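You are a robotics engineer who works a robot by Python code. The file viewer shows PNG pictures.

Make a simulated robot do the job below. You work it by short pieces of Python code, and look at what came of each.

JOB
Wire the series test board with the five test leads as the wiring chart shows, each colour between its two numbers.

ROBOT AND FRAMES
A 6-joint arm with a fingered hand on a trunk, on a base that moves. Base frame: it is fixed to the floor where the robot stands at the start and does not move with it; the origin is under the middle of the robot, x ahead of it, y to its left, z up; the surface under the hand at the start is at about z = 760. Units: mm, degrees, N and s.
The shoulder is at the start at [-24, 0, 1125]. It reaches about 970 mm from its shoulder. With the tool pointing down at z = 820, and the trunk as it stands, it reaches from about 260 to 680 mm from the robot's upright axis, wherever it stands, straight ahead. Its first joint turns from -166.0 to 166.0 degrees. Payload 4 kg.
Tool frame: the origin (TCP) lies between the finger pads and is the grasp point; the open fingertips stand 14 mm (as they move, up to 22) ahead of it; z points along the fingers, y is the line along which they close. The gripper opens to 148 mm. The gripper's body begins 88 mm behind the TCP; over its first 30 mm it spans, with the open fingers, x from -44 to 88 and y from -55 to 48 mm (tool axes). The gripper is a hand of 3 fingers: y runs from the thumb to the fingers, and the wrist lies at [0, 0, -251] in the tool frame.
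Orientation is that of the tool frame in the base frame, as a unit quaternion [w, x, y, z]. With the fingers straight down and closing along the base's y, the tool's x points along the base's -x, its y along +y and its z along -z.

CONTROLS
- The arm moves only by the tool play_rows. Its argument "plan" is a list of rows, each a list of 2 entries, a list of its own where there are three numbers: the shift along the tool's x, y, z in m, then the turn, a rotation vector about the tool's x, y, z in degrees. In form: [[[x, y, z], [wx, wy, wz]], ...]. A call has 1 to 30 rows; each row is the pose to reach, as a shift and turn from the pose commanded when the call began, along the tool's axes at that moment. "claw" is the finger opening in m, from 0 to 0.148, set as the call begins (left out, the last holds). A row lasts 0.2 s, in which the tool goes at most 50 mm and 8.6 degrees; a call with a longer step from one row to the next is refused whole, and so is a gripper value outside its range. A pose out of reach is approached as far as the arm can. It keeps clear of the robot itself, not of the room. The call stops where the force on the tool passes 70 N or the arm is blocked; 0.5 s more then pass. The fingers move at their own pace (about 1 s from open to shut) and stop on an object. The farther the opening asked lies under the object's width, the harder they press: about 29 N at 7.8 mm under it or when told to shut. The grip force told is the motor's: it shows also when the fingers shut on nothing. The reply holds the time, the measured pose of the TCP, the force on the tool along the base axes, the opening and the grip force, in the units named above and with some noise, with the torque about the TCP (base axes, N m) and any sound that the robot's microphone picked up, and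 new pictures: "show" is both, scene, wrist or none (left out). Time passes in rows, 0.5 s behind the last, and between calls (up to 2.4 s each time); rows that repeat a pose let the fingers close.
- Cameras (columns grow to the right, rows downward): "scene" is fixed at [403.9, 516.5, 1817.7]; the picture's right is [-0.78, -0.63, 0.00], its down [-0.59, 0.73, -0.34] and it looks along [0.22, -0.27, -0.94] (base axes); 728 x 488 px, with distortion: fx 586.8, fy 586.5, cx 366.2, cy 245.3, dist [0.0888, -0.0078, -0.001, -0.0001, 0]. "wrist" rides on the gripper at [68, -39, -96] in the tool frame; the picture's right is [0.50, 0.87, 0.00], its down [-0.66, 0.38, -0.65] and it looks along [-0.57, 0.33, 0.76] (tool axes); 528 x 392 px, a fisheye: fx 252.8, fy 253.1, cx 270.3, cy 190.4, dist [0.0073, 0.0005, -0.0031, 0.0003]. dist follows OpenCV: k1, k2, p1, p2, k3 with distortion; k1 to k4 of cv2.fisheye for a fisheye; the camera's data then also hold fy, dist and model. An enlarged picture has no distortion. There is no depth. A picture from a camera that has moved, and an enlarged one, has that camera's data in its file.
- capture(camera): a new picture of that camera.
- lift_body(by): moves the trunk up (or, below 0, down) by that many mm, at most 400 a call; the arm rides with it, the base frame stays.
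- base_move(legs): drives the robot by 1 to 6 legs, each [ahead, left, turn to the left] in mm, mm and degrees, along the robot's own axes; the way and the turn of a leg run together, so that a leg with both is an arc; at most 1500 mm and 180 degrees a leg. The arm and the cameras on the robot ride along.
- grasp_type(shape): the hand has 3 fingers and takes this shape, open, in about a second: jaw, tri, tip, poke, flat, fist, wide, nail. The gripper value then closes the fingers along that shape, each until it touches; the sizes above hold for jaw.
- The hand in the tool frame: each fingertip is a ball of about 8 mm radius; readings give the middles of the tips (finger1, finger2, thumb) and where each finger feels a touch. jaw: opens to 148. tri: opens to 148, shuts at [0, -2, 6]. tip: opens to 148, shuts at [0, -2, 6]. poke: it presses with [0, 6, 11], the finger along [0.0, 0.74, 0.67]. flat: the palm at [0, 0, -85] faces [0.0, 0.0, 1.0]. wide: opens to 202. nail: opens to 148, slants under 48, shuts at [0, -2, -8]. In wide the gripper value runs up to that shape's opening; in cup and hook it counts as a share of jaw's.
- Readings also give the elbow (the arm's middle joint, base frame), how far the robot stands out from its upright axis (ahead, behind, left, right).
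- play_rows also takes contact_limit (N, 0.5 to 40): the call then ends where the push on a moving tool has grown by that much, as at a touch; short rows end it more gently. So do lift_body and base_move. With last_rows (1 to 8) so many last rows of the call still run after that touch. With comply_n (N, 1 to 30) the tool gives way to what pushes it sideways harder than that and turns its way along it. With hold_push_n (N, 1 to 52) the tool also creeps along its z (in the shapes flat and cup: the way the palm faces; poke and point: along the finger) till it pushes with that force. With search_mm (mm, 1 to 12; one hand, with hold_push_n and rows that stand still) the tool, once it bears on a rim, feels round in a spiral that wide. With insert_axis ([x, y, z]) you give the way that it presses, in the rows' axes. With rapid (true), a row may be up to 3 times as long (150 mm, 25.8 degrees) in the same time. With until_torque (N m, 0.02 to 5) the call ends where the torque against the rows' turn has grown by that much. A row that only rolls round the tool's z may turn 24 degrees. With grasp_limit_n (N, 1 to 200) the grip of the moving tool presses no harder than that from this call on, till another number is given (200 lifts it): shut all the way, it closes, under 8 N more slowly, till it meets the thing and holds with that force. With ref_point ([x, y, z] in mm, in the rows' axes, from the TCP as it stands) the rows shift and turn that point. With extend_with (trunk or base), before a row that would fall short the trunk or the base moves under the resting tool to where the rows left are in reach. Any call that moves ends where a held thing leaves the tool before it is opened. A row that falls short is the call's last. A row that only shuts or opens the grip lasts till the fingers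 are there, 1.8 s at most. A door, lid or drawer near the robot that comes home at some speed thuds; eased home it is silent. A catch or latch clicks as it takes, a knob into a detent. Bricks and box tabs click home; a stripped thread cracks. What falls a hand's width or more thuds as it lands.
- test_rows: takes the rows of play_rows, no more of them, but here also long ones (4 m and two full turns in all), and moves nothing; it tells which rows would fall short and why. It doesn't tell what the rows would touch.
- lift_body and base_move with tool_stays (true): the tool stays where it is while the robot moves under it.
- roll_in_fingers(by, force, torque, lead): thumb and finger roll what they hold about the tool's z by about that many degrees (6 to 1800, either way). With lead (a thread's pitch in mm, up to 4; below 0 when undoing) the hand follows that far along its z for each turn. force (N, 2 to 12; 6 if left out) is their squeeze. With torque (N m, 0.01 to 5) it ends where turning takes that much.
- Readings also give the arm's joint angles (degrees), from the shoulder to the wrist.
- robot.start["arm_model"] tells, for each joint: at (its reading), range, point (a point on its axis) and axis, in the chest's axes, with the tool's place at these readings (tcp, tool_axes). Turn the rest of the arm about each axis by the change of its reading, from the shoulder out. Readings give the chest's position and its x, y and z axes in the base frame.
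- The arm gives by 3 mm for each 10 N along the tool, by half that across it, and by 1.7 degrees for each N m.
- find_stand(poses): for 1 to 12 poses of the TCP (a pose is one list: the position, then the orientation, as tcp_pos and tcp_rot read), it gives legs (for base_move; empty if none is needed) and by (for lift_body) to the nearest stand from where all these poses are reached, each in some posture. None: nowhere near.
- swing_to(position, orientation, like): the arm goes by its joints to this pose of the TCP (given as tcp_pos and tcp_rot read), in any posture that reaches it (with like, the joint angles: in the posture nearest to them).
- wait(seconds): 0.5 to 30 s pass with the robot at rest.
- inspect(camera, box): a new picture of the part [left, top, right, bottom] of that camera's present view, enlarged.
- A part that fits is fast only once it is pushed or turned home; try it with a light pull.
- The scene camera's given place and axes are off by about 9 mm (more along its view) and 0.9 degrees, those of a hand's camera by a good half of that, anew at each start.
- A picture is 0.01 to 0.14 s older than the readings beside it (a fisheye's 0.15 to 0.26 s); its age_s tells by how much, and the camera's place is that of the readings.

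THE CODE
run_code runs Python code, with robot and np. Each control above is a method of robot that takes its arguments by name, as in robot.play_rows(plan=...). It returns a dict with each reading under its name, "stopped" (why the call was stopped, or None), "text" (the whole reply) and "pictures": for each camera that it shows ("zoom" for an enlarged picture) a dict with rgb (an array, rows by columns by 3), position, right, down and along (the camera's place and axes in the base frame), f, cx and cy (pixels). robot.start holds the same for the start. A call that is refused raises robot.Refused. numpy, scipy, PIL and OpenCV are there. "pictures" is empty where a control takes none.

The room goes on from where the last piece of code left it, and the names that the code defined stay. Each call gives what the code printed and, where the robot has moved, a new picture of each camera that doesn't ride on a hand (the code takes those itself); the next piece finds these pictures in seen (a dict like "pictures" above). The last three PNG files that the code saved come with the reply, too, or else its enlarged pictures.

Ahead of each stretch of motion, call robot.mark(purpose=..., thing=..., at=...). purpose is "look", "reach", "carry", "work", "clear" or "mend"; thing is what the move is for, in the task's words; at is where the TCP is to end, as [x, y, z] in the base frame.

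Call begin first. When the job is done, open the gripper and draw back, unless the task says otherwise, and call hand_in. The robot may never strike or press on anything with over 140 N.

Request:
begin()

```text
The code runs in /workdir/runs/start0.
time: 0.0
tcp_pos: [392.7, -114.4, 1097.9]
tcp_rot: [0.0, 0.0, 1.0, 0.001]
ft_force: [0.2, 0.3, 0.5]
wrist_torque: [0.01, -0.01, 0.04]
width: 147.8
grip_force: 0.0
shape: jaw
fingertips: [[71.2, 40.6, 6.2], [-71.0, 41.5, 6.2], [-0.4, -82.5, 6.4]]
joint angles: [16.5, 4.3, 0.0, 107.8, 2.5, 60.7, -107.6]
elbow: [83.4, -19.0, 1482.6]
trunk travel left (down, up): [-275.0, 42.0]
robot x, y, heading: [1.2, 0.3, 0.0]
stands out: [475.0, 278.0, 341.0, 260.0]
chest position: [-53.9, 0.4, 1129.1]
chest axes: [[0.9912, 0.0, -0.1322], [0.0, 1.0, 0.0], [0.1322, 0.0, 0.9912]]
at 0 s; pictures: scene
```

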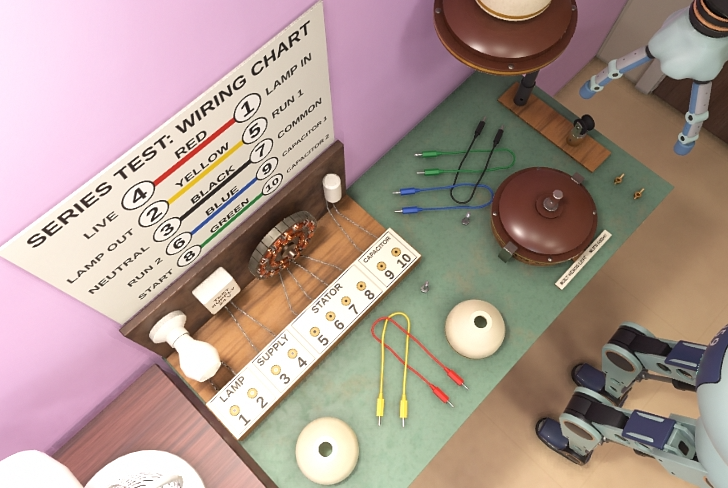

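```python
import numpy as np, cv2, json
from PIL import Image
print(robot.start.keys())
print(robot.start['arm_model'])
print(robot.start['text'])
for k,v in robot.start['pictures']['scene'].items():
    if k!='rgb': print(k,v)
def save(p,name):
    Image.fromarray(p['rgb']).save(name)
r=robot.inspect(camera='scene',box=[0,0,360,320]); save(r['pictures']['zoom'],'chart.png')
print(r['text'])
r=robot.capture(camera='wrist'); save(r['pictures']['wrist'],'w0.png'); print(r['text'])
for k,v in r['pictures']['wrist'].items():
    if k!='rgb': print(k,v)
r=robot.inspect(camera='scene',box=[190,210,440,450]); save(r['pictures']['zoom'],'board.png')
for k,v in r['pictures']['zoom'].items():
    print(k,v if k!='rgb' else v.shape)
```

```text
dict_keys(['stopped', 'text', 'time', 'tcp_pos', 'tcp_rot', 'ft_force', 'wrist_torque', 'width', 'grip_force', 'shape', 'fingertips', 'joint angles', 'elbow', 'trunk travel left (down, up)', 'robot x, y, heading', 'stands out', 'chest position', 'chest axes', 'pictures', 'arm_model'])
{'at': [16.53, 4.29, 0.0, 107.75, 2.48, 60.69, -107.6], 'range': [[-164.0, 164.0], [-84.0, 118.0], [0.0, 0.0], [2.0, 147.0], [-164.0, 164.0], [-115.0, 115.0], [-172.0, 172.0]], 'point': [[30.0, 0.0, -167.5], [30.0, 0.0, 0.0], [38.1, -2.4, 112.0], [93.2, -18.7, 370.5], [205.1, -52.0, 364.3], [414.0, -113.9, 276.1], [423.2, -113.9, 206.7]], 'axis': [[0.0, 0.0, -1.0], [0.2845, 0.9587, 0.0], [0.0, 0.0, 0.0], [0.2845, 0.9587, 0.0], [0.8886, -0.2637, -0.3752], [0.2997, 0.9532, 0.04], [0.1324, 0.0, -0.9912]], 'slides': [False, False, False, False, False, False, False], 'tcp': [447.2, -113.9, 27.6], 'tool_axes': [[-0.9912, 0.0001, -0.1324], [0.0001, 1.0, 0.0], [0.1324, 0.0, -0.9912]]}
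time: 0.0
tcp_pos: [392.7, -114.4, 1097.9]
tcp_rot: [0.0, 0.0, 1.0, 0.001]
ft_force: [0.2, 0.3, 0.5]
wrist_torque: [0.01, -0.01, 0.04]
width: 147.8
grip_force: 0.0
shape: jaw
fingertips: [[71.2, 40.6, 6.2], [-71.0, 41.5, 6.2], [-0.4, -82.5, 6.4]]
joint angles: [16.5, 4.3, 0.0, 107.8, 2.5, 60.7, -107.6]
elbow: [83.4, -19.0, 1482.6]
trunk travel left (down, up): [-275.0, 42.0]
robot x, y, heading: [1.2, 0.3, 0.0]
stands out: [475.0, 278.0, 341.0, 260.0]
chest position: [-53.9, 0.4, 1129.1]
chest axes: [[0.9912, 0.0, -0.1322], [0.0, 1.0, 0.0], [0.1322, 0.0, 0.9912]]
position [ 403.9  516.5 1817.7]
right [-0.7797 -0.6261  0.    ]
down [-0.588   0.7322 -0.3436]
along [ 0.2152 -0.2679 -0.9391]
f 586.8
cx 366.2
cy 245.3
fy 586.5
dist [ 0.0888 -0.0078 -0.001  -0.0001  0.    ]
model radial
age_s 0.098
1.53 times; it has an f, cx and cy of its own
taken
position [ 322.5 -152.2 1193.1]
right [-4.979e-01  8.672e-01  1.000e-04]
down [0.6562 0.3767 0.6538]
along [ 0.567   0.3257 -0.7566]
f 252.8
cx 270.3
cy 190.4
fy 253.1
dist [ 0.0073  0.0005 -0.0031  0.0003]
model fisheye
age_s 0.163
position [ 403.9  516.5 1817.7]
right [-0.7797 -0.6261  0.    ]
down [-0.588   0.7322 -0.3436]
along [ 0.2152 -0.2679 -0.9391]
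f 1196.6
cx 467.0
cy 71.8
age_s 0.098
rgb (485, 728, 3)
at 0 s; pictures: chart.png, w0.png, board.png
```

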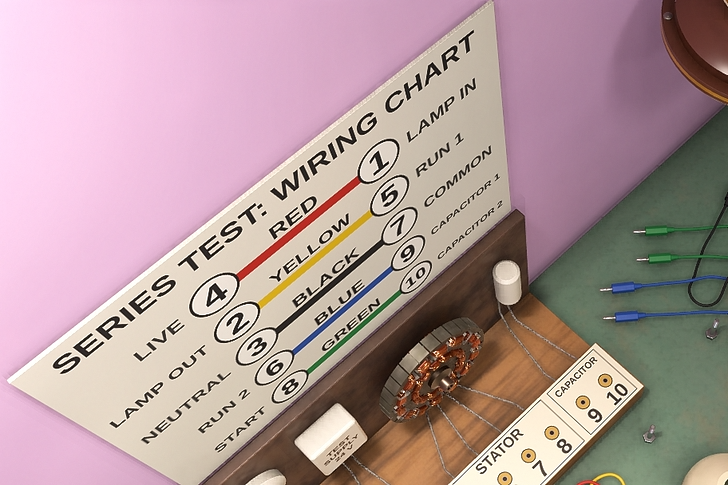

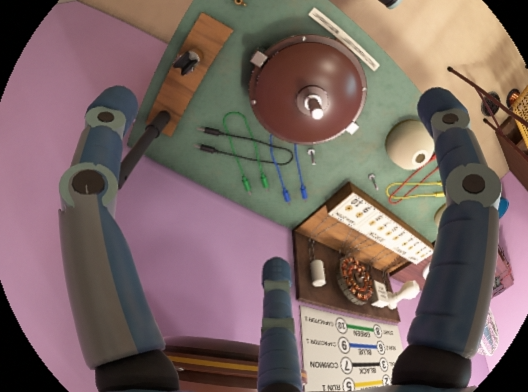

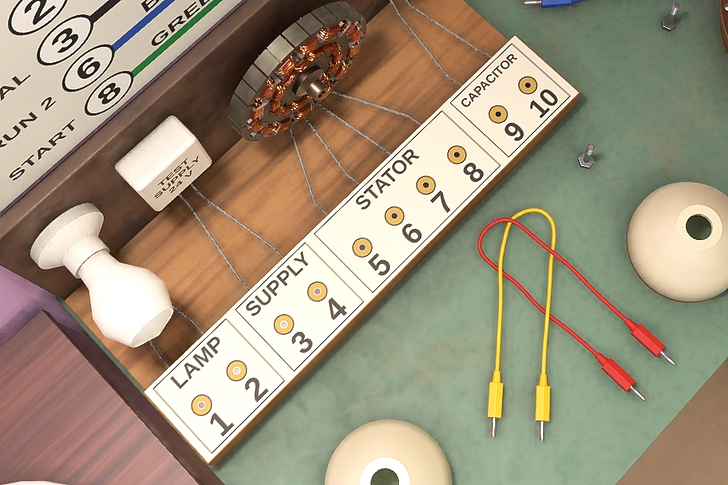

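```python
Z={}
def zoom(cam,box,name):
    r=robot.inspect(camera=cam,box=box); p=r['pictures']['zoom']; save(p,name+'.png'); Z[name]=p; return p
zoom('scene',[360,350,480,430],'ry')
zoom('scene',[385,110,535,220],'gbk')
zoom('scene',[215,335,335,445],'b14')
```

```text
at 0 s; pictures: ry.png, gbk.png, b14.png
```

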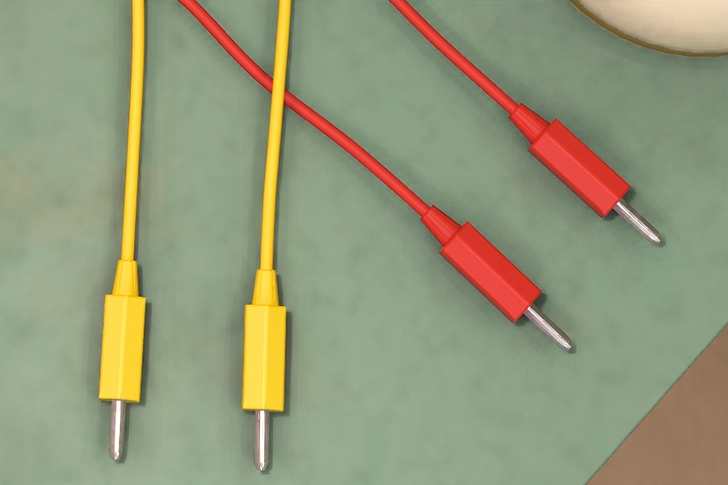

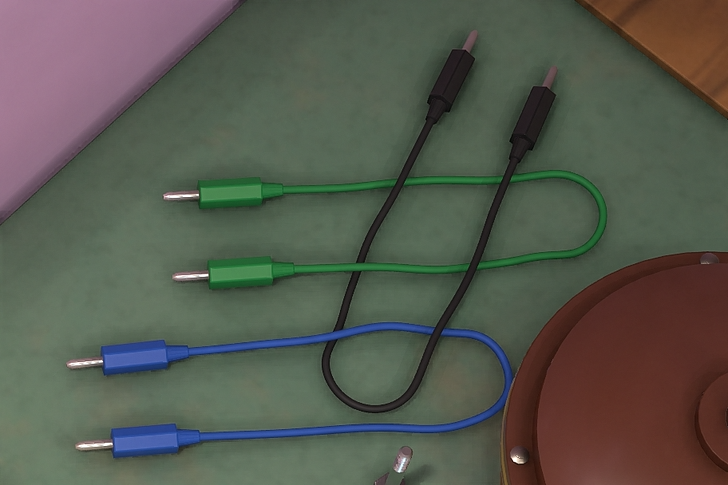

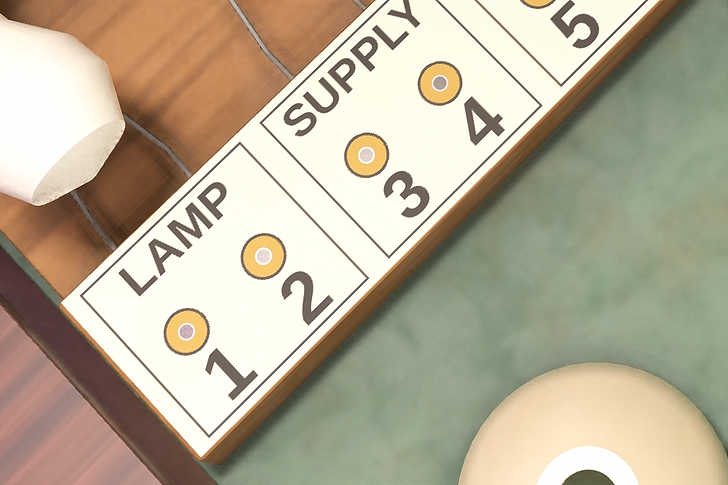

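```python
zoom('scene',[300,245,420,345],'b510')
zoom('wrist',[180,95,330,215],'w_gbk')
zoom('wrist',[315,165,450,275],'w_board')
for n in Z: print(n,{k:(v if k!='rgb' else v.shape) for k,v in Z[n].items()})
```

```text
ry {'position': array([ 403.9,  516.5, 1817.7]), 'right': array([-0.7797, -0.6261,  0.    ]), 'down': array([-0.588 ,  0.7322, -0.3436]), 'along': array([ 0.2152, -0.2679, -0.9391]), 'f': 3581.4, 'cx': 37.5, 'cy': -635.0, 'age_s': 0.098, 'rgb': (485, 728, 3)}
gbk {'position': array([ 403.9,  516.5, 1817.7]), 'right': array([-0.7797, -0.6261,  0.    ]), 'down': array([-0.588 ,  0.7322, -0.3436]), 'along': array([ 0.2152, -0.2679, -0.9391]), 'f': 2600.2, 'cx': -48.8, 'cy': 596.5, 'age_s': 0.098, 'rgb': (485, 728, 3)}
b14 {'position': array([ 403.9,  516.5, 1817.7]), 'right': array([-0.7797, -0.6261,  0.    ]), 'down': array([-0.588 ,  0.7322, -0.3436]), 'along': array([ 0.2152, -0.2679, -0.9391]), 'f': 2617.4, 'cx': 767.4, 'cy': -397.7, 'age_s': 0.098, 'rgb': (485, 728, 3)}
b510 {'position': array([ 403.9,  516.5, 1817.7]), 'right': array([-0.7797, -0.6261,  0.    ]), 'down': array([-0.588 ,  0.7322, -0.3436]), 'along': array([ 0.2152, -0.2679, -0.9391]), 'f': 2852.1, 'cx': 394.0, 'cy': 1.4, 'age_s': 0.098, 'rgb': (485, 728, 3)}
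w_gbk {'position': array([ 322.5, -152.2, 1193.1]), 'right': array([-4.979e-01,  8.672e-01,  1.000e-04]), 'down': array([0.6562, 0.3767, 0.6538]), 'along': array([ 0.567 ,  0.3257, -0.7566]), 'f': 818.8, 'cx': 320.9, 'cy': 391.7, 'age_s': 0.163, 'rgb': (528, 528, 3)}
w_board {'position': array([ 322.5, -152.2, 1193.1]), 'right': array([-4.979e-01,  8.672e-01,  1.000e-04]), 'down': array([0.6562, 0.3767, 0.6538]), 'along': array([ 0.567 ,  0.3257, -0.7566]), 'f': 733.4, 'cx': -131.6, 'cy': 153.4, 'age_s': 0.163, 'rgb': (528, 528, 3)}
at 0 s; pictures: b510.png, w_gbk.png, w_board.png
```

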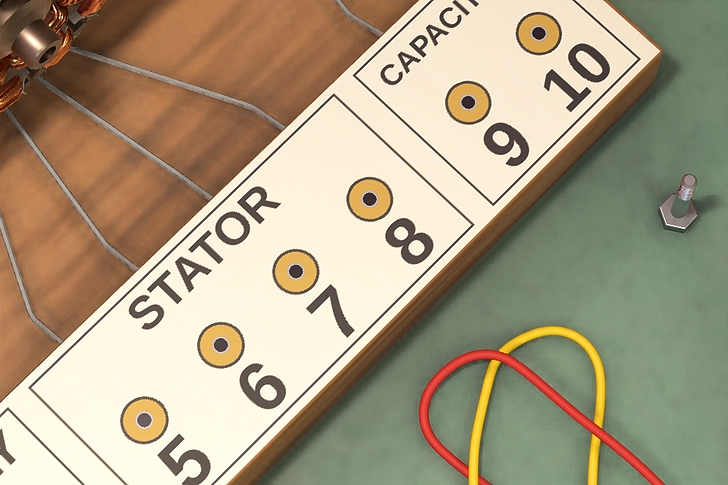

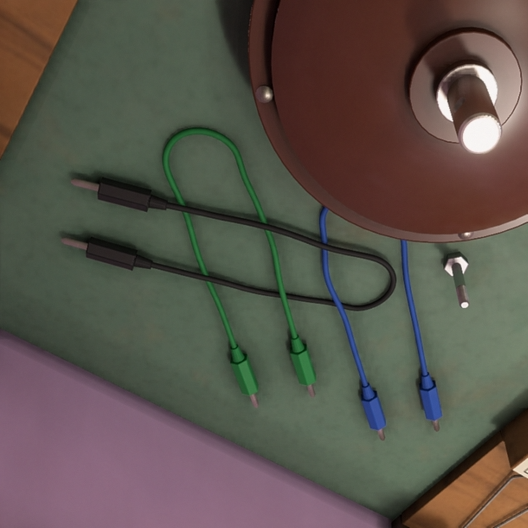

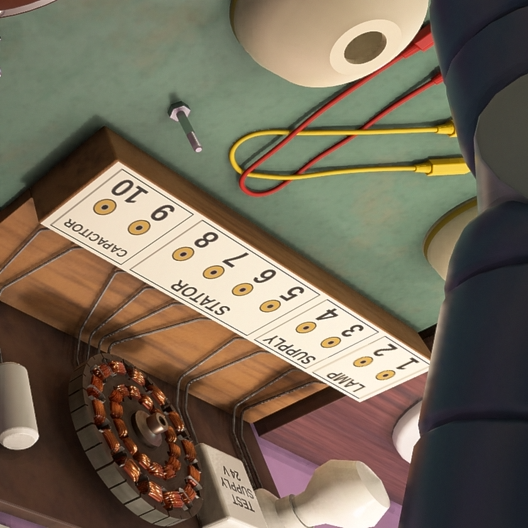

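```python
from scipy.spatial.transform import Rotation as Rot
np.set_printoptions(precision=2,suppress=True,linewidth=160)
def camR(p):
    M=np.array([p['right'],p['down'],p['along']],float).T
    U,S,Vt=np.linalg.svd(M); return U@Vt
def ray(p,uv):
    uv=np.array(uv,float)
    x=(uv[0]-p['cx'])/p['f']; y=(uv[1]-p['cy'])/p.get('fy',p['f'])
    if 'dist' in p:
        K=np.array([[p['f'],0,p['cx']],[0,p['fy'],p['cy']],[0,0,1.]])
        if p['model']=='fisheye':
            x,y=cv2.fisheye.undistortPoints(uv.reshape(1,1,2),K,np.array(p['dist'],float)).ravel()
        else:
            x,y=cv2.undistortPoints(uv.reshape(1,1,2),K,np.array(p['dist'],float)).ravel()
    d=camR(p)@np.array([x,y,1.]); return np.array(p['position'],float), d/np.linalg.norm(d)
def onz(p,uv,z):
    o,d=ray(p,uv); return o+d*(z-o[2])/d[2]
def proj(p,X):
    X=np.atleast_2d(np.array(X,float)); c=(X-p['position'])@camR(p)
    if 'dist' in p:
        K=np.array([[p['f'],0,p['cx']],[0,p['fy'],p['cy']],[0,0,1.]])
        if p['model']=='fisheye':
            return cv2.fisheye.projectPoints(c.reshape(-1,1,3),np.zeros(3),np.zeros(3),K,np.array(p['dist'],float))[0].reshape(-1,2)
        return cv2.projectPoints(c,np.zeros(3),np.zeros(3),K,np.array(p['dist'],float))[0].reshape(-1,2)
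    return np.c_[c[:,0]/c[:,2]*p['f']+p['cx'],c[:,1]/c[:,2]*p['f']+p['cy']]
def tri(rays):
    A=np.zeros((3,3));b=np.zeros(3)
    for o,d in rays:
        M=np.eye(3)-np.outer(d,d);A+=M;b+=M@o
    X=np.linalg.solve(A,b)
    return X,[np.linalg.norm((np.eye(3)-np.outer(d,d))@(X-o)) for o,d in rays]
S_sc={1:('b14',(186,331)),2:('b14',(263,256)),3:('b14',(366,155)),4:('b14',(439,83)),5:('b510',(143,420)),6:('b510',(220,345)),7:('b510',(295,271)),8:('b510',(369,199)),9:('b510',(468,102)),10:('b510',(538,33))}
S_w={10:(104,207),9:(140,227),8:(183,254),7:(213,272),6:(243,289),5:(270,306),4:(307,328),3:(331,342),2:(364,362),1:(385,374)}
for k in S_sc:
    X,e=tri([ray(Z[S_sc[k][0]],S_sc[k][1]),ray(Z['w_board'],S_w[k])]); print(k,X,np.round(e,1))
for n,a,b in [('g1tip',(163,196),(255,406)),('g2tip',(172,277),(312,397)),('b1tip',(67,365),(382,440)),('b2tip',(75,446),(436,431)),('k1tip',(476,31),(62,241)),('k2tip',(555,66),(71,182))]:
    X,e=tri([ray(Z['gbk'],a),ray(Z['w_gbk'],b)]); print(n,X,np.round(e,1))
sc=robot.start['pictures']['scene']
def topview(p,z,x0,x1,y0,y1,s=1.0):
    xs=np.arange(x1,x0,-1/s); ys=np.arange(y1,y0,-1/s)
    Y,X=np.meshgrid(ys,xs)
    uv=proj(p,np.c_[X.ravel(),Y.ravel(),np.full(X.size,z)]).reshape(X.shape+(2,)).astype(np.float32)
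    im=cv2.remap(p['rgb'],uv[...,0],uv[...,1],cv2.INTER_CUBIC)
    for x in range(int(np.ceil(x0/100)*100),int(x1),100):
        r=int((x1-x)*s); cv2.line(im,(0,r),(im.shape[1],r),(255,255,255),1); cv2.putText(im,str(x),(2,r-2),0,0.4,(0,0,0),1)
    for y in range(int(np.ceil(y0/100)*100),int(y1),100):
        c=int((y1-y)*s); cv2.line(im,(c,0),(c,im.shape[0]),(255,255,255),1); cv2.putText(im,str(y),(c+2,12),0,0.4,(0,0,0),1)
    return im
Image.fromarray(topview(sc,760,150,950,-450,750,1.0)).save('top.png')
```

```text
1 [620.79 591.82 796.5 ] [4.9 4.9]
2 [616.51 553.27 798.19] [4.9 4.9]
3 [611.55 500.5  797.1 ] [4.9 4.9]
4 [607.65 462.17 797.92] [5. 5.]
5 [602.99 409.37 796.65] [4.8 4.8]
6 [598.83 370.85 796.41] [5.1 5.1]
7 [595.57 332.13 796.  ] [4.8 4.8]
8 [591.64 293.7  796.04] [4.8 4.8]
9 [586.04 241.09 795.74] [5.3 5.3]
10 [583.16 202.35 794.76] [4.6 4.6]
g1tip [691.27   1.11 754.03] [3.9 3.9]
g2tip [662.45  32.11 755.2 ] [4. 4.]
b1tip [672.1   97.44 757.1 ] [3.9 3.9]
b2tip [644.54 126.6  757.61] [4.3 4.3]
k1tip [ 630.03 -163.14  751.68] [3.6 3.6]
k2tip [ 589.92 -171.18  750.96] [3.8 3.8]
at 0 s; pictures: top.png
```

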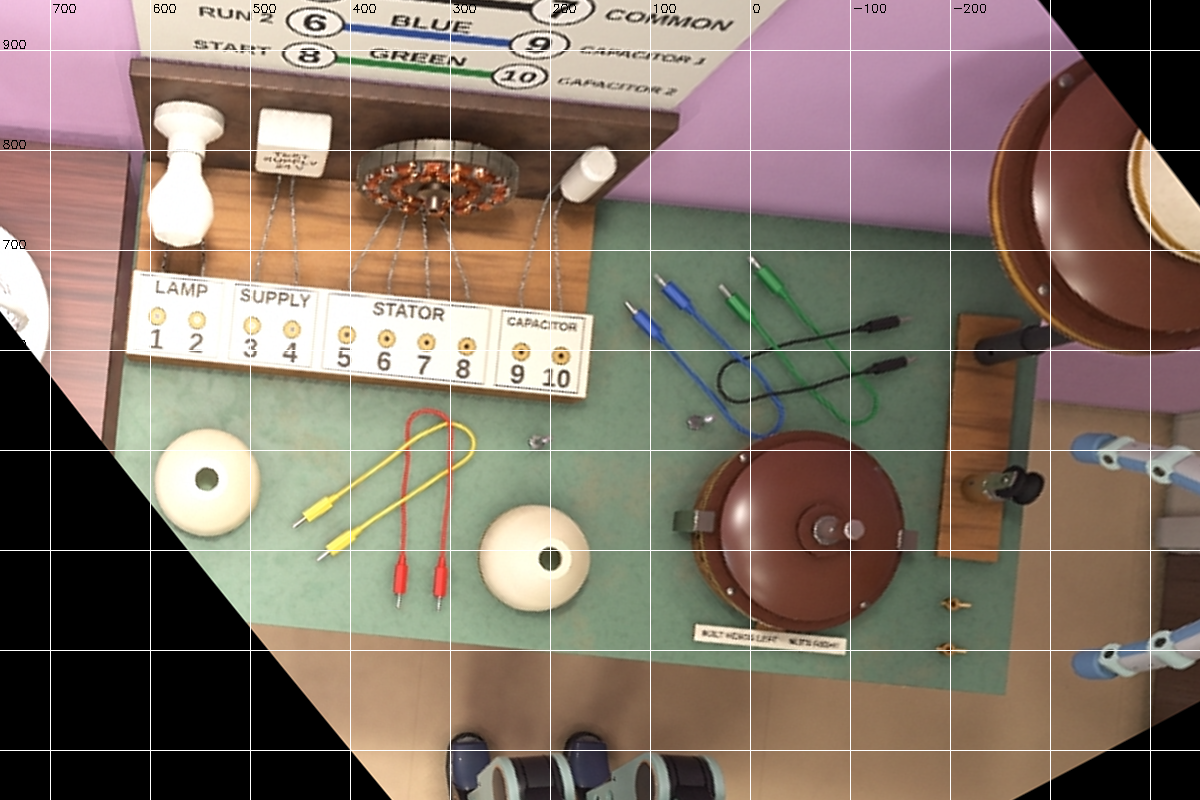

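```python
zoom('scene',[440,145,520,210],'cross')
zoom('scene',[570,0,728,165],'hand')
zoom('wrist',[60,70,170,220],'finger')
```

```text
at 0 s; pictures: cross.png, hand.png, finger.png
```

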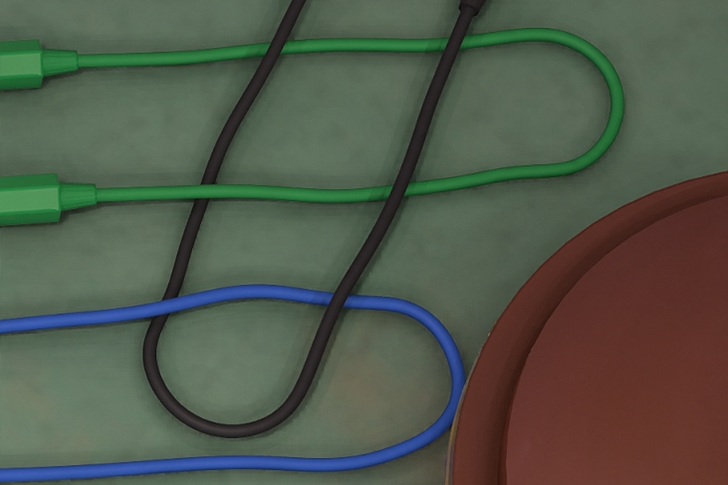

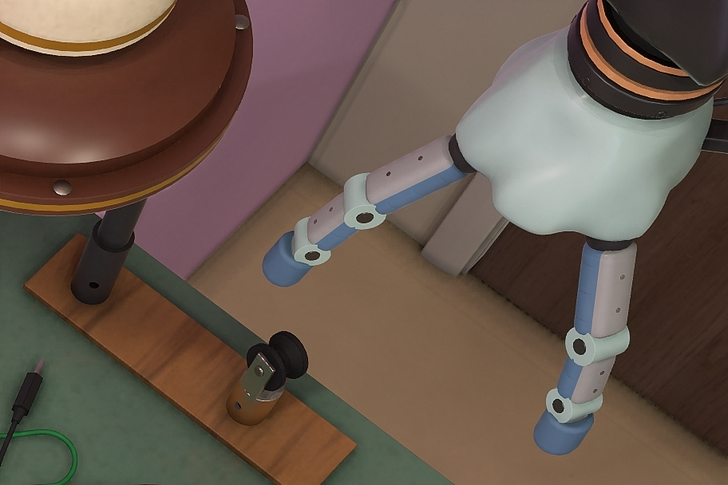

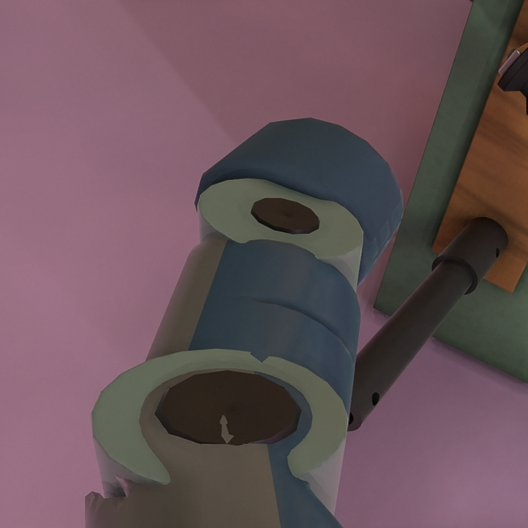

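```python
w0=robot.capture(camera='wrist')['pictures']['wrist']; Z['w0']=w0
Image.fromarray(cv2.resize(w0['rgb'],None,fx=2.5,fy=2.5,interpolation=cv2.INTER_CUBIC)).save('w0big.png')
Image.fromarray(cv2.resize(sc['rgb'],None,fx=2,fy=2,interpolation=cv2.INTER_CUBIC)).save('scbig.png')
for uv in [(450,70),(490,95),(500,130),(520,110),(395,3)]: print(uv,onz(w0,uv,0))
for uv in [(537,428),(573,372)]: print('toe',onz(sc,uv,30))
```

```text
(450, 70) [ -5.64 773.76   0.  ]
(490, 95) [-128.7 1148.     0. ]
(500, 130) [ -55.83 1467.33    0.  ]
(520, 110) [-292.97 1503.51    0.  ]
(395, 3) [-45.7  292.71   0.  ]
toe [ 80.31 135.54  30.  ]
toe [ 83.96 -65.2   30.  ]
at 0 s; pictures: w0big.png, scbig.png
```

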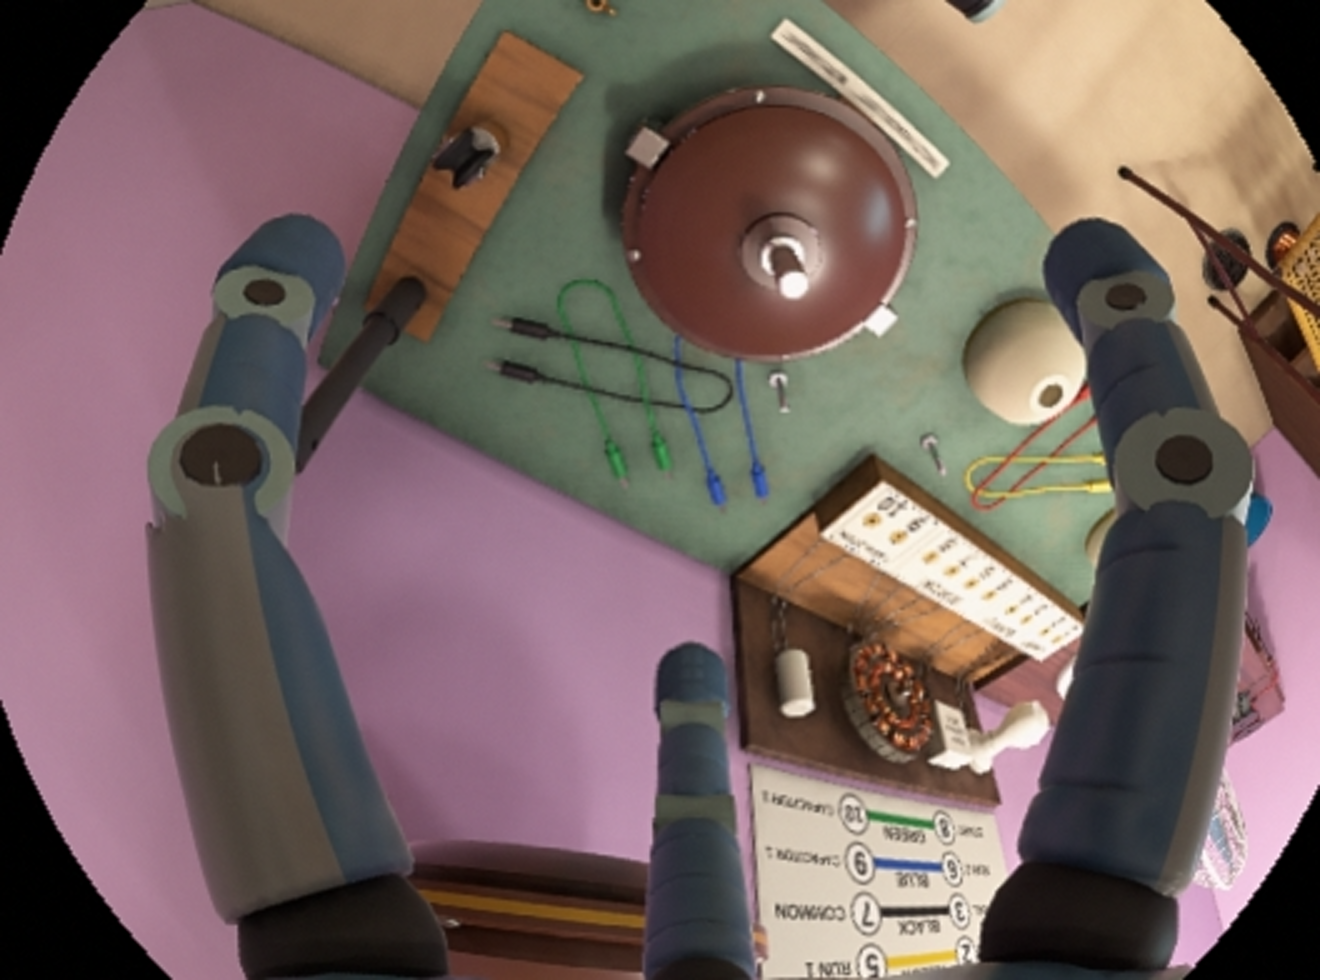

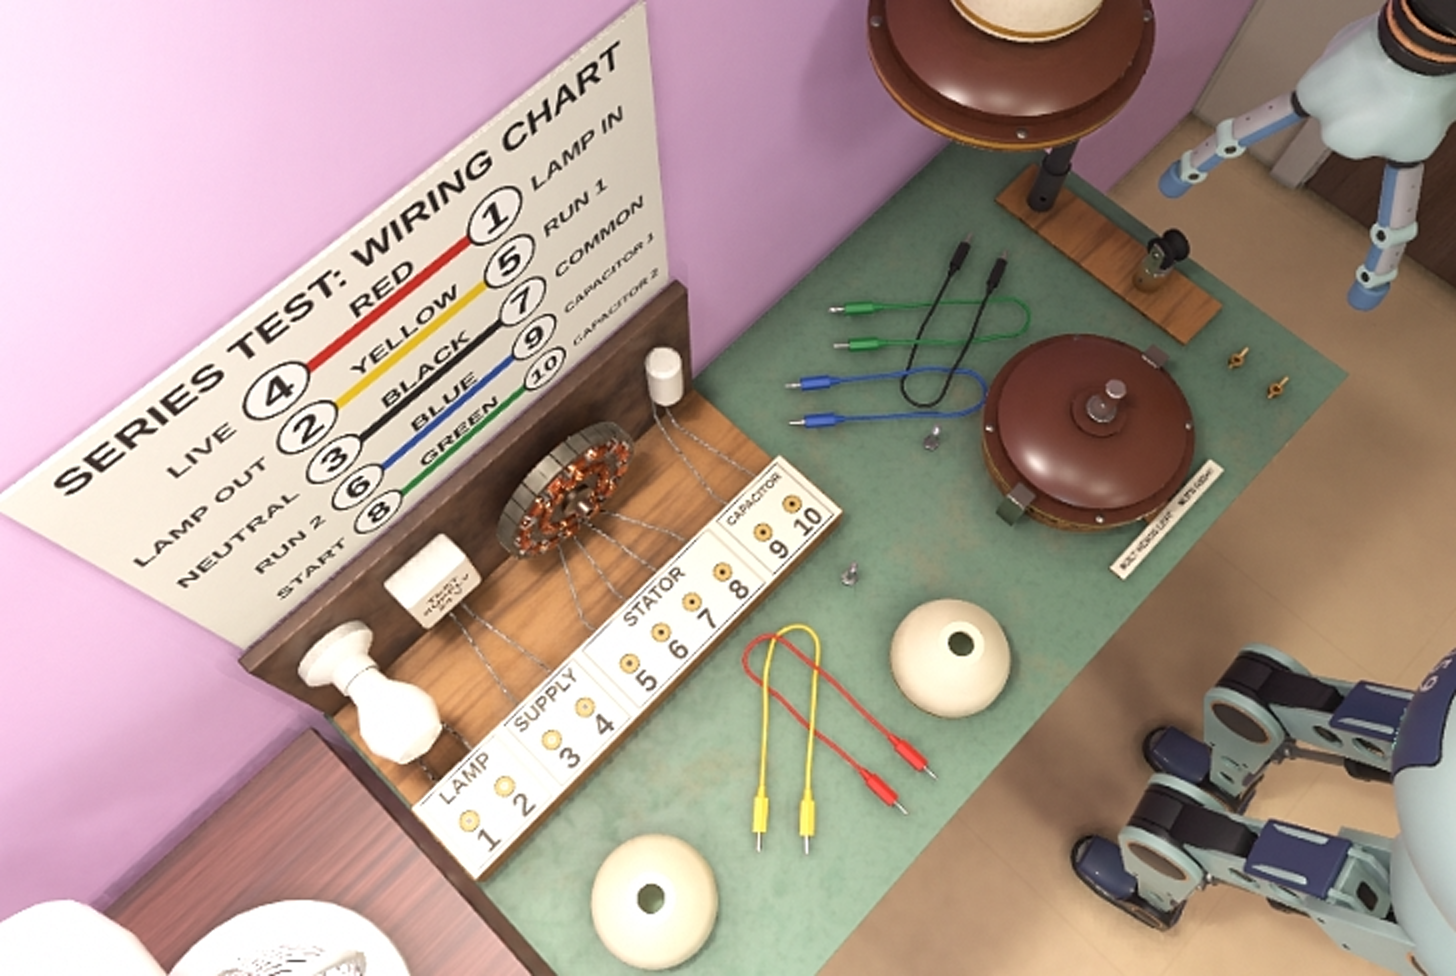

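```python
def T2(a,b): 
    X,e=tri([ray(sc,(np.array(a)+.5)/2-.5),ray(w0,(np.array(b)+.5)/2.5-.5)]); return X,np.round(e,1)
for n,a,b in [('shaft top',(1116,388),(793,284)),('housing hub',(1100,408),(782,250)),('canopy hole',(960,643),(1050,396)),('bolt A head',(849,578),(930,441)),('bolt A top',(854,565),(941,470)),('bolt B head',(931,441),(779,381)),('bolt B top',(938,427),(785,409)),('board corner top',(843,512),(884,480)),('board corner back',(779,457),(818,528)),('cap top',(664,360),(797,704)),('panel corner',(688,290),(742,750)),('bulb',(400,718),(1025,722)),('post foot',(1040,203),(410,290)),('pulley',(1168,245),(462,160)),('table corner',(962,146),(320,365)),('clip',(1020,497),(880,320)),('stator axle',(580,508),(902,695))]:
    print(n,*T2(a,b))
# hanging fan
for uv in [(868,20),(1154,20),(1010,150)]:
    print([onz(sc,np.array(uv)/2,z) for z in (1000,1100,1200)])
for uv in [(420,850),(560,850),(640,860),(760,910)]:
    print(uv,[ (lambda o,d:o+d*t)(*ray(w0,np.array(uv)/2.5)) for t in (200,250,300)])
AM=robot.start['arm_model']
J0=np.array(AM['at']); JP=np.array(AM['point']); JA=np.array(AM['axis'],float); JR=np.array(AM['range'])
IDX=[0,1,3,4,5,6]
for i in IDX: JA[i]/=np.linalg.norm(JA[i])
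def fk(q,cp,cR):
    R=np.eye(3);t=np.zeros(3);pts={}
    for i in IDX:
        pts[i]=cR@(R@JP[i]+t)+cp
        Ri=Rot.from_rotvec(JA[i]*np.radians(q[i]-J0[i])).as_matrix()
        t=R@(JP[i]-Ri@JP[i])+t; R=R@Ri
    return cR@(R@np.array(AM['tcp'])+t)+cp, cR@R@np.array(AM['tool_axes']).T, pts
cp0=np.array(robot.start['chest position']); cR0=np.array(robot.start['chest axes']).T
print(fk(J0,cp0,cR0))
```

```text
shaft top [413.3  -32.23 879.98] [5.5 5.5]
housing hub [412.63 -33.25 833.79] [7.3 7.3]
canopy hole [387.42 219.53 822.13] [5.5 5.5]
bolt A head [502.23 215.12 756.67] [5.9 5.9]
bolt A top [503.06 213.78 796.85] [4.9 4.9]
bolt B head [523.42  55.22 757.67] [5.7 5.7]
bolt B top [523.32  55.87 796.15] [4.4 4.4]
board corner top [541.49 178.5  792.44] [5.4 5.4]
board corner back [623.49 169.94 784.08] [5.1 5.1]
cap top [727.31 205.21 911.18] [5.6 5.6]
panel corner [741.89 155.42 958.31] [1. 1.]
bulb [695.52 563.48 885.69] [6.6 6.6]
post foot [ 598.52 -246.09  740.36] [2.6 2.6]
pulley [ 459.11 -231.42  809.38] [6. 6.]
table corner [ 729.73 -307.7   694.48] [17.1 17.1]
clip [423.03  67.72 801.03] [5.2 5.2]
stator axle [707.65 342.92 878.64] [2.9 2.9]
[array([ 768.92, -122.98, 1000.  ]), array([ 724.28,  -44.78, 1100.  ]), array([ 679.64,   33.43, 1200.  ])]
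[array([ 578.54, -270.  , 1000.  ]), array([ 557.19, -173.82, 1100.  ]), array([ 535.83,  -77.63, 1200.  ])]
[array([ 599.96,  -90.57, 1000.  ]), array([ 575.99,  -16.33, 1100.  ]), array([ 552.01,   57.91, 1200.  ])]
(420, 850) [array([ 515.95, -126.42, 1149.36]), array([ 564.31, -119.98, 1138.43]), array([ 612.67, -113.53, 1127.5 ])]
(560, 850) [array([ 504.58,  -87.15, 1141.97]), array([ 550.1 ,  -70.88, 1129.19]), array([ 595.62,  -54.62, 1116.41])]
(640, 860) [array([ 495.49,  -65.09, 1143.25]), array([ 538.74,  -43.31, 1130.79]), array([ 581.99,  -21.53, 1118.33])]
(760, 910) [array([ 479.94,  -33.57, 1159.36]), array([ 519.3 ,   -3.91, 1150.92]), array([ 558.66,   25.75, 1142.49])]
(array([ 393.01, -113.5 , 1097.34]), array([[-1.,  0.,  0.],
       [ 0.,  1.,  0.],
       [-0., -0., -1.]]), {0: array([-46.31,   0.4 , 959.11]), 1: array([ -24.16,    0.4 , 1125.13]), 3: array([  87.46,  -18.3 , 1484.02]), 4: array([ 197.56,  -51.6 , 1463.08]), 5: array([ 392.96, -113.5 , 1348.04]), 6: array([ 392.9 , -113.5 , 1278.03])})
at 0 s; pictures: none, as the robot has not moved
```

```python
from scipy.optimize import least_squares
# hanging fan rim fit
rim=[(868,20),(875,55),(900,95),(945,130),(1010,150),(1065,140),(1115,105),(1145,60),(1154,20)]
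def f(v):
    return [np.linalg.norm(onz(sc,np.array(u)/2,v[2])[:2]-v[:2])-105 for u in rim]
s=least_squares(f,[600,-100,1100]); print('fan',s.x,s.fun)
UP=np.array([0,0,1.])
def unit(v): v=np.array(v,float); return v/np.linalg.norm(v)
EF={'thumb':np.array([0,-1.,0]),'f1':np.array([np.cos(np.pi/6),.5,0]),'f2':np.array([-np.cos(np.pi/6),.5,0])}
EZ=np.array([0,0,1.])
def frames(a,free):
    a=np.radians(a); e=EF[free]
    return np.sin(a)*EZ+np.cos(a)*e, -np.cos(a)*EZ+np.sin(a)*e   # pin dir, plug-up in tool
def Rfrom(pt,ut,pw,uw):
    A=np.c_[pt,ut,np.cross(pt,ut)]; B=np.c_[pw,uw,np.cross(pw,uw)]; return B@A.T
def pick_pose(P,p,a=45,free='thumb',r=15.4):
    pt,ut=frames(a,free); R=Rfrom(pt,ut,unit(p),UP)
    return np.array(P)-R@(-r/2*EF[free]+6*EZ),R
def ins_pose(P,yaw,a=45,free='thumb',r=15.4):
    pt,ut=frames(a,free); h=np.array([np.cos(np.radians(yaw)),np.sin(np.radians(yaw)),0]); R=Rfrom(pt,ut,-UP,-h)
    return np.array(P)-R@(-r/2*EF[free]+6*EZ),R
def ik(P,R,cp,cR,q0):
    def res(x):
        q=np.zeros(7);q[IDX]=x; p,Rr,_=fk(q,cp,cR)
        return np.r_[p-P,300*Rot.from_matrix(Rr@R.T).as_rotvec()]
    s=least_squares(res,np.array(q0,float)[IDX],method='lm'); q=np.zeros(7);q[IDX]=s.x
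    return q,np.linalg.norm(s.fun)
def ik_all(P,R,cp,cR):
    out=[]
    az=-np.degrees(np.arctan2(P[1]-cp[1],P[0]-cp[0]))
    for q5,q6 in [(0,60),(90,60),(-90,60),(0,-60),(90,-60),(-90,-60)]:
        for q7 in (-90,90):
            q,e=ik(P,R,cp,cR,[az,30,0,90,q5,q6,q7]); q=(q+180)%360-180
            if e<1 and q[3]>0 and not any(np.abs(q-o).max()<2 for o in out): out.append(q)
    return out
PL0={}
for n,im,rear,front,tip in [('y1','ry',(125,295),(119,401),(117,461)),('y2','ry',(265,306),(263,410),(262,471)),('r1','ry',(455,237),(527,307),(573,350)),('r2','ry',(542,135),(617,201),(662,243)),
   ('g1','gbk',(262,191),(199,195),(163,196)),('g2','gbk',(272,271),(208,274),(172,277)),('b1','gbk',(166,354),(103,361),(67,365)),('b2','gbk',(177,438),(112,443),(75,446)),('k1','gbk',(437,101),(465,53),(476,31)),('k2','gbk',(520,142),(546,90),(555,66))]:
    a,b,c=[onz(Z[im],u,765) for u in (rear,front,tip)]; PL0[n]=(a,b,c); print(n,a,b,c,np.linalg.norm(a-b).round(1),np.linalg.norm(c-b).round(1),np.degrees(np.arctan2(*(c-a)[[1,0]])).round(1))
S0={k:onz(Z[v[0]],v[1],802) for k,v in S_sc.items()}
cp=cp0+[30,230,0]
for n,(a,b,c) in PL0.items():
    for free in ('thumb','f1'):
        P,R=pick_pose(a+unit(c-a)*7+[0,0,3],c-a,45,free); print(n,free,[q.round(0)[IDX].tolist() for q in ik_all(P,R,cp,cR0)])
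for k in (1,4,7,10):
    for free in ('thumb','f1'):
        P,R=ins_pose(S0[k]+[0,0,23],0,45,free); print(k,free,[q.round(0)[IDX].tolist() for q in ik_all(P,R,cp,cR0)])
```

```text
fan [ 640.51 -110.32 1092.97] [ 0.63 -0.96 -1.78 -0.09  3.76  1.08 -3.7  -2.24  2.85]
y1 [448.36 421.23 765.  ] [431.61 445.19 765.  ] [421.96 458.3  765.  ] 29.2 16.3 125.4
y2 [415.3 398.6 765. ] [398.34 421.62 765.  ] [388.5  434.89 765.  ] 28.6 16.5 126.4
r1 [384.46 349.12 765.  ] [356.8  351.98 765.  ] [339.6 353.4 765. ] 27.8 17.3 174.6
r2 [381.99 310.03 765.  ] [354.07 311.7  765.  ] [337.1  313.25 765.  ] 28.0 17.0 175.9
g1 [657.91 -26.71 765.  ] [679.13  -7.03 765.  ] [691.65   3.68 765.  ] 28.9 16.5 42.0
g2 [630.14   3.33 765.  ] [651.78  22.65 765.  ] [663.54  34.03 765.  ] 29.0 16.4 42.6
b1 [642.51  66.29 765.  ] [662.34  86.62 765.  ] [673.65  98.22 765.  ] 28.4 16.2 45.7
b2 [614.07  95.81 765.  ] [634.95 115.66 765.  ] [646.78 127.01 765.  ] 28.8 16.4 43.6
k1 [ 622.66 -115.43  765.  ] [ 627.25 -144.64  765.  ] [ 630.04 -157.63  765.  ] 29.6 13.3 -80.1
k2 [ 580.41 -121.64  765.  ] [ 586.58 -151.9   765.  ] [ 590.55 -165.15  765.  ] 30.9 13.8 -76.9
y1 thumb [[-5.0, 58.0, 88.0, 44.0, 61.0, 26.0], [-5.0, 58.0, 88.0, -136.0, -61.0, -154.0]]
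y1 f1 [[-5.0, 58.0, 88.0, 44.0, 61.0, -94.0], [-5.0, 58.0, 89.0, -136.0, -61.0, 86.0]]
y2 thumb [[-3.0, 55.0, 96.0, 44.0, 58.0, 21.0], [-4.0, 55.0, 96.0, -136.0, -58.0, -159.0]]
y2 f1 [[-3.0, 55.0, 96.0, 44.0, 58.0, -99.0], [-4.0, 55.0, 96.0, -136.0, -58.0, 81.0], [177.0, -147.0, 96.0, 56.0, -135.0, 154.0]]
r1 thumb [[-10.0, 59.0, 85.0, 11.0, 73.0, 9.0], [-10.0, 59.0, 85.0, -169.0, -73.0, -171.0]]
r1 f1 [[-10.0, 59.0, 85.0, 11.0, 73.0, -111.0], [-10.0, 59.0, 85.0, -169.0, -72.0, 69.0]]
r2 thumb [[-7.0, 58.0, 87.0, 7.0, 72.0, 6.0], [-7.0, 58.0, 87.0, -173.0, -72.0, -174.0]]
r2 f1 [[-7.0, 58.0, 87.0, 7.0, 72.0, -114.0], [-7.0, 58.0, 87.0, -173.0, -72.0, 66.0]]
g1 thumb [[34.0, 71.0, 58.0, -115.0, -54.0, -121.0], [34.0, 71.0, 58.0, 65.0, 54.0, 59.0]]
g1 f1 [[34.0, 71.0, 58.0, 65.0, 54.0, -61.0], [34.0, 71.0, 58.0, -115.0, -54.0, 119.0]]
g2 thumb [[33.0, 65.0, 72.0, -109.0, -51.0, -130.0], [33.0, 65.0, 72.0, 71.0, 51.0, 50.0]]
g2 f1 [[33.0, 65.0, 72.0, 71.0, 51.0, -70.0], [33.0, 65.0, 72.0, -109.0, -51.0, 110.0]]
b1 thumb [[28.0, 63.0, 76.0, -106.0, -49.0, -132.0], [28.0, 63.0, 76.0, 74.0, 49.0, 48.0]]
b1 f1 [[28.0, 63.0, 76.0, 74.0, 49.0, -72.0], [28.0, 63.0, 76.0, -106.0, -49.0, 108.0]]
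b2 thumb [[26.0, 59.0, 88.0, -97.0, -45.0, -141.0], [26.0, 59.0, 88.0, 83.0, 45.0, 39.0]]
b2 f1 [[26.0, 59.0, 88.0, 83.0, 45.0, -81.0], [26.0, 59.0, 88.0, -97.0, -45.0, 99.0]]
k1 thumb [[17.0, 65.0, 69.0, -71.0, 40.0, -58.0], [17.0, 65.0, 69.0, 109.0, -40.0, 122.0]]
k1 f1 [[17.0, 65.0, 69.0, -71.0, 40.0, -178.0], [17.0, 65.0, 69.0, 109.0, -40.0, 2.0]]
k2 thumb [[19.0, 60.0, 82.0, -85.0, 35.0, -46.0], [19.0, 60.0, 82.0, 95.0, -35.0, 134.0]]
k2 f1 [[19.0, 60.0, 82.0, -85.0, 35.0, -166.0], [19.0, 60.0, 82.0, 95.0, -35.0, 14.0]]
1 thumb [[-39.0, 55.0, 87.0, 77.0, -31.0, -49.0], [-39.0, 55.0, 87.0, -103.0, 31.0, 131.0]]
1 f1 [[-39.0, 55.0, 87.0, 77.0, -31.0, -169.0], [-39.0, 55.0, 87.0, -103.0, 31.0, 11.0]]
4 thumb [[-28.0, 47.0, 106.0, 46.0, -31.0, -24.0], [-28.0, 47.0, 106.0, -134.0, 31.0, 156.0]]
4 f1 [[-28.0, 47.0, 106.0, 46.0, -31.0, -144.0], [-28.0, 47.0, 106.0, -134.0, 31.0, 36.0]]
7 thumb [[-14.0, 43.0, 118.0, 19.0, -35.0, -8.0], [-14.0, 43.0, 118.0, -161.0, 35.0, 172.0]]
7 f1 [[-14.0, 43.0, 118.0, 19.0, -35.0, -128.0], [-14.0, 43.0, 118.0, -161.0, 35.0, 52.0]]
10 thumb [[4.0, 42.0, 123.0, -5.0, -37.0, 2.0], [4.0, 42.0, 123.0, 175.0, 37.0, -178.0]]
10 f1 [[4.0, 42.0, 123.0, -5.0, -37.0, -118.0], [4.0, 42.0, 123.0, 175.0, 37.0, 62.0]]
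at 0 s; pictures: none, as the robot has not moved
```

```python
from scipy.interpolate import PchipInterpolator, CubicSpline
from scipy.spatial.transform import Slerp, RotationSpline
ST={}
LOG=[]
def upd(r):
    ST['r']=r; ST['P']=np.array(r['tcp_pos'],float); q=np.array(r['tcp_rot'],float)
    ST['R']=Rot.from_quat([q[1],q[2],q[3],q[0]]).as_matrix(); ST['q']=np.array(r['joint angles'],float)
    ST['cp']=np.array(r['chest position'],float); ST['cR']=np.array(r['chest axes'],float).T
    LOG.append({k:v for k,v in r.items() if k!='pictures'}); return r
def brief(r):
    keep=[l for l in r['text'].split('\n') if not l.startswith(('elbow','trunk','robot x','stands','chest','shape'))]
    print(' | '.join(keep))
robot.mark(purpose='reach',thing='red test lead',at=[423,116,1098])
r=upd(robot.base_move(legs=[[30,230,0]])); print(r['text'])
```

```text
time: 2.7
tcp_pos: [422.5, 117.4, 1097.8]
tcp_rot: [0.0, 0.0, 1.0, 0.001]
ft_force: [0.2, 0.5, -0.4]
wrist_torque: [-0.01, -0.02, 0.01]
width: 147.8
grip_force: 0.0
shape: jaw
fingertips: [[71.2, 40.6, 6.2], [-71.0, 41.5, 6.2], [-0.4, -82.5, 6.4]]
joint angles: [16.5, 4.3, 0.0, 107.8, 2.5, 60.7, -107.6]
elbow: [116.4, 212.4, 1483.9]
trunk travel left (down, up): [-275.0, 42.0]
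robot x, y, heading: [28.9, 233.1, -0.2]
stands out: [475.0, 278.0, 340.0, 260.0]
chest position: [-24.4, 230.6, 1129.5]
chest axes: [[0.9912, 0.0001, -0.1322], [0.0, 1.0, 0.0006], [0.1322, -0.0006, 0.9912]]
at 3 s; pictures: scene
```

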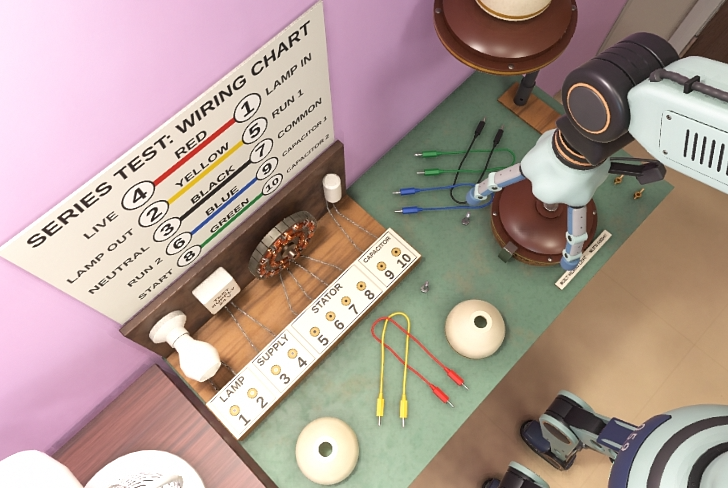

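```python
def tag(p):
    p['P']=ST['P'].copy(); p['R']=ST['R'].copy(); return p
for n in ('w0','w_gbk','w_board'):
    Z[n]['P']=np.array(robot.start['tcp_pos'],float); q=robot.start['tcp_rot']; Z[n]['R']=Rot.from_quat([q[1],q[2],q[3],q[0]]).as_matrix()
def wcap(name):
    r=robot.capture(camera='wrist'); p=tag(r['pictures']['wrist']); Z[name]=p
    Image.fromarray(cv2.resize(p['rgb'],None,fx=2,fy=2,interpolation=cv2.INTER_CUBIC)).save(name+'.png'); return p
def wzoom(box,name):
    p=zoom('wrist',[int(b) for b in box],name); return tag(p)
w1=wcap('w1')
uv=proj(w1,np.array([S0[k] for k in S0])); print(uv)
wzoom([265,180,345,260],'w1a'); wzoom([320,210,400,290],'w1b')
print(robot.capture(camera='wrist').keys())
```

```text
[[386.35 233.88]
 [378.45 228.81]
 [366.37 221.2 ]
 [356.61 215.14]
 [341.8  206.  ]
 [329.86 198.6 ]
 [316.84 190.71]
 [302.89 182.2 ]
 [281.97 169.67]
 [265.6  160.05]]
dict_keys(['stopped', 'text', 'taken', 'pictures'])
at 3 s; pictures: w1.png, w1a.png, w1b.png
```

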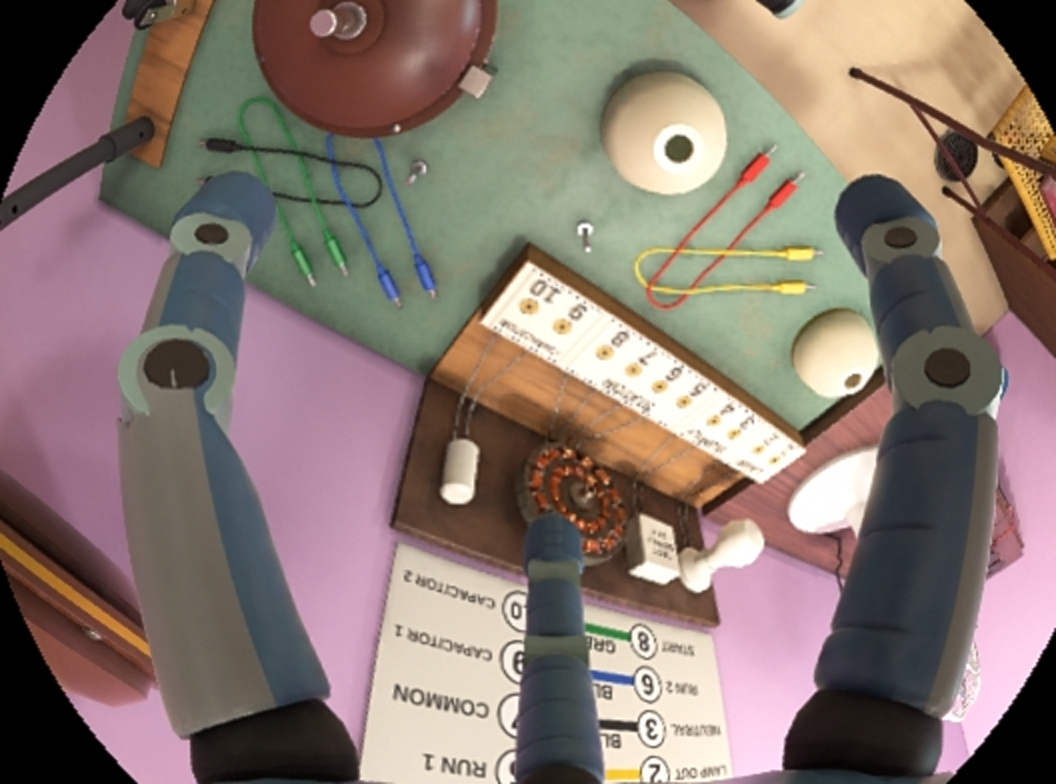

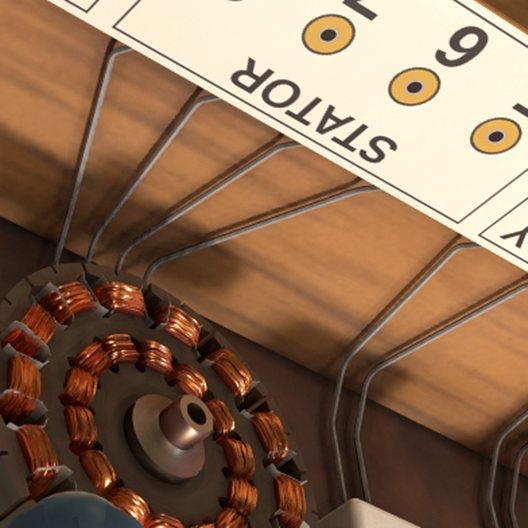

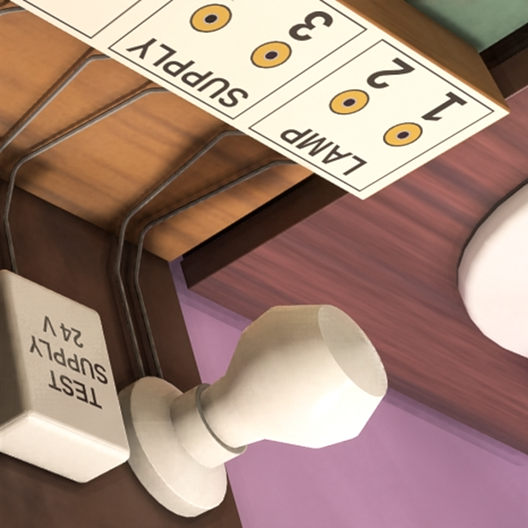

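```python
from scipy import ndimage as ndi
def discs(p,minA=80):
    im=p['rgb'].astype(float); R,G,B=im[...,0],im[...,1],im[...,2]
    m=((R-B)/(R+1)>0.38)&(G/(R+1)>0.62)&(G/(R+1)<0.9)&(R>130)
    lab,n=ndi.label(m); out=[]
    for i,sl in enumerate(ndi.find_objects(lab)):
        mm=lab[sl]==i+1; ff=ndi.binary_fill_holes(mm)
        if ff.sum()<minA or ff.sum()-mm.sum()<0.04*ff.sum(): continue
        if sl[0].start==0 or sl[1].start==0 or sl[0].stop==m.shape[0] or sl[1].stop==m.shape[1]: continue
        ys,xs=np.nonzero(ff); C=np.cov(np.array([xs,ys])); area=4*np.pi*np.sqrt(np.linalg.det(C))
        if abs(area/ff.sum()-1)>0.03: continue
        out.append((xs.mean()+sl[1].start,ys.mean()+sl[0].start,np.sqrt(np.linalg.eigvalsh(C))[1]*4))
    return out
wzoom([250,135,330,205],'w1c'); wzoom([355,60,425,160],'w1d'); wzoom([135,100,235,165],'w1e')
for n in ('b14','b510','w_board','w1a','w1b','w1c'): print(n,np.round(discs(Z[n]),1).tolist())
```

```text
b14 [[439.5, 82.9, 41.2], [366.1, 154.8, 42.3], [263.0, 256.0, 43.5], [186.3, 331.3, 44.4]]
b510 [[538.3, 33.1, 40.7], [467.8, 102.3, 41.1], [369.4, 198.9, 41.7], [295.4, 271.3, 42.2], [220.4, 344.8, 42.7], [143.8, 419.9, 44.0]]
w_board [[104.4, 206.6, 21.2], [138.7, 227.0, 20.7], [182.8, 253.5, 20.7], [213.2, 271.7, 20.6], [241.9, 289.0, 20.2], [269.7, 305.6, 20.3], [305.6, 327.0, 19.8], [330.4, 341.9, 19.4], [362.6, 361.3, 19.5], [385.0, 374.6, 19.3]]
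w1a [[328.0, 34.1, 49.1], [414.0, 86.1, 48.0], [495.4, 135.6, 47.5]]
w1b [[210.4, 17.7, 38.8], [270.7, 54.3, 38.4], [348.8, 101.6, 37.2], [402.4, 134.1, 36.7]]
w1c [[95.5, 161.6, 54.0], [203.2, 226.7, 52.1], [339.7, 309.5, 50.6], [433.3, 366.2, 49.6]]
at 3 s; pictures: w1c.png, w1d.png, w1e.png
```

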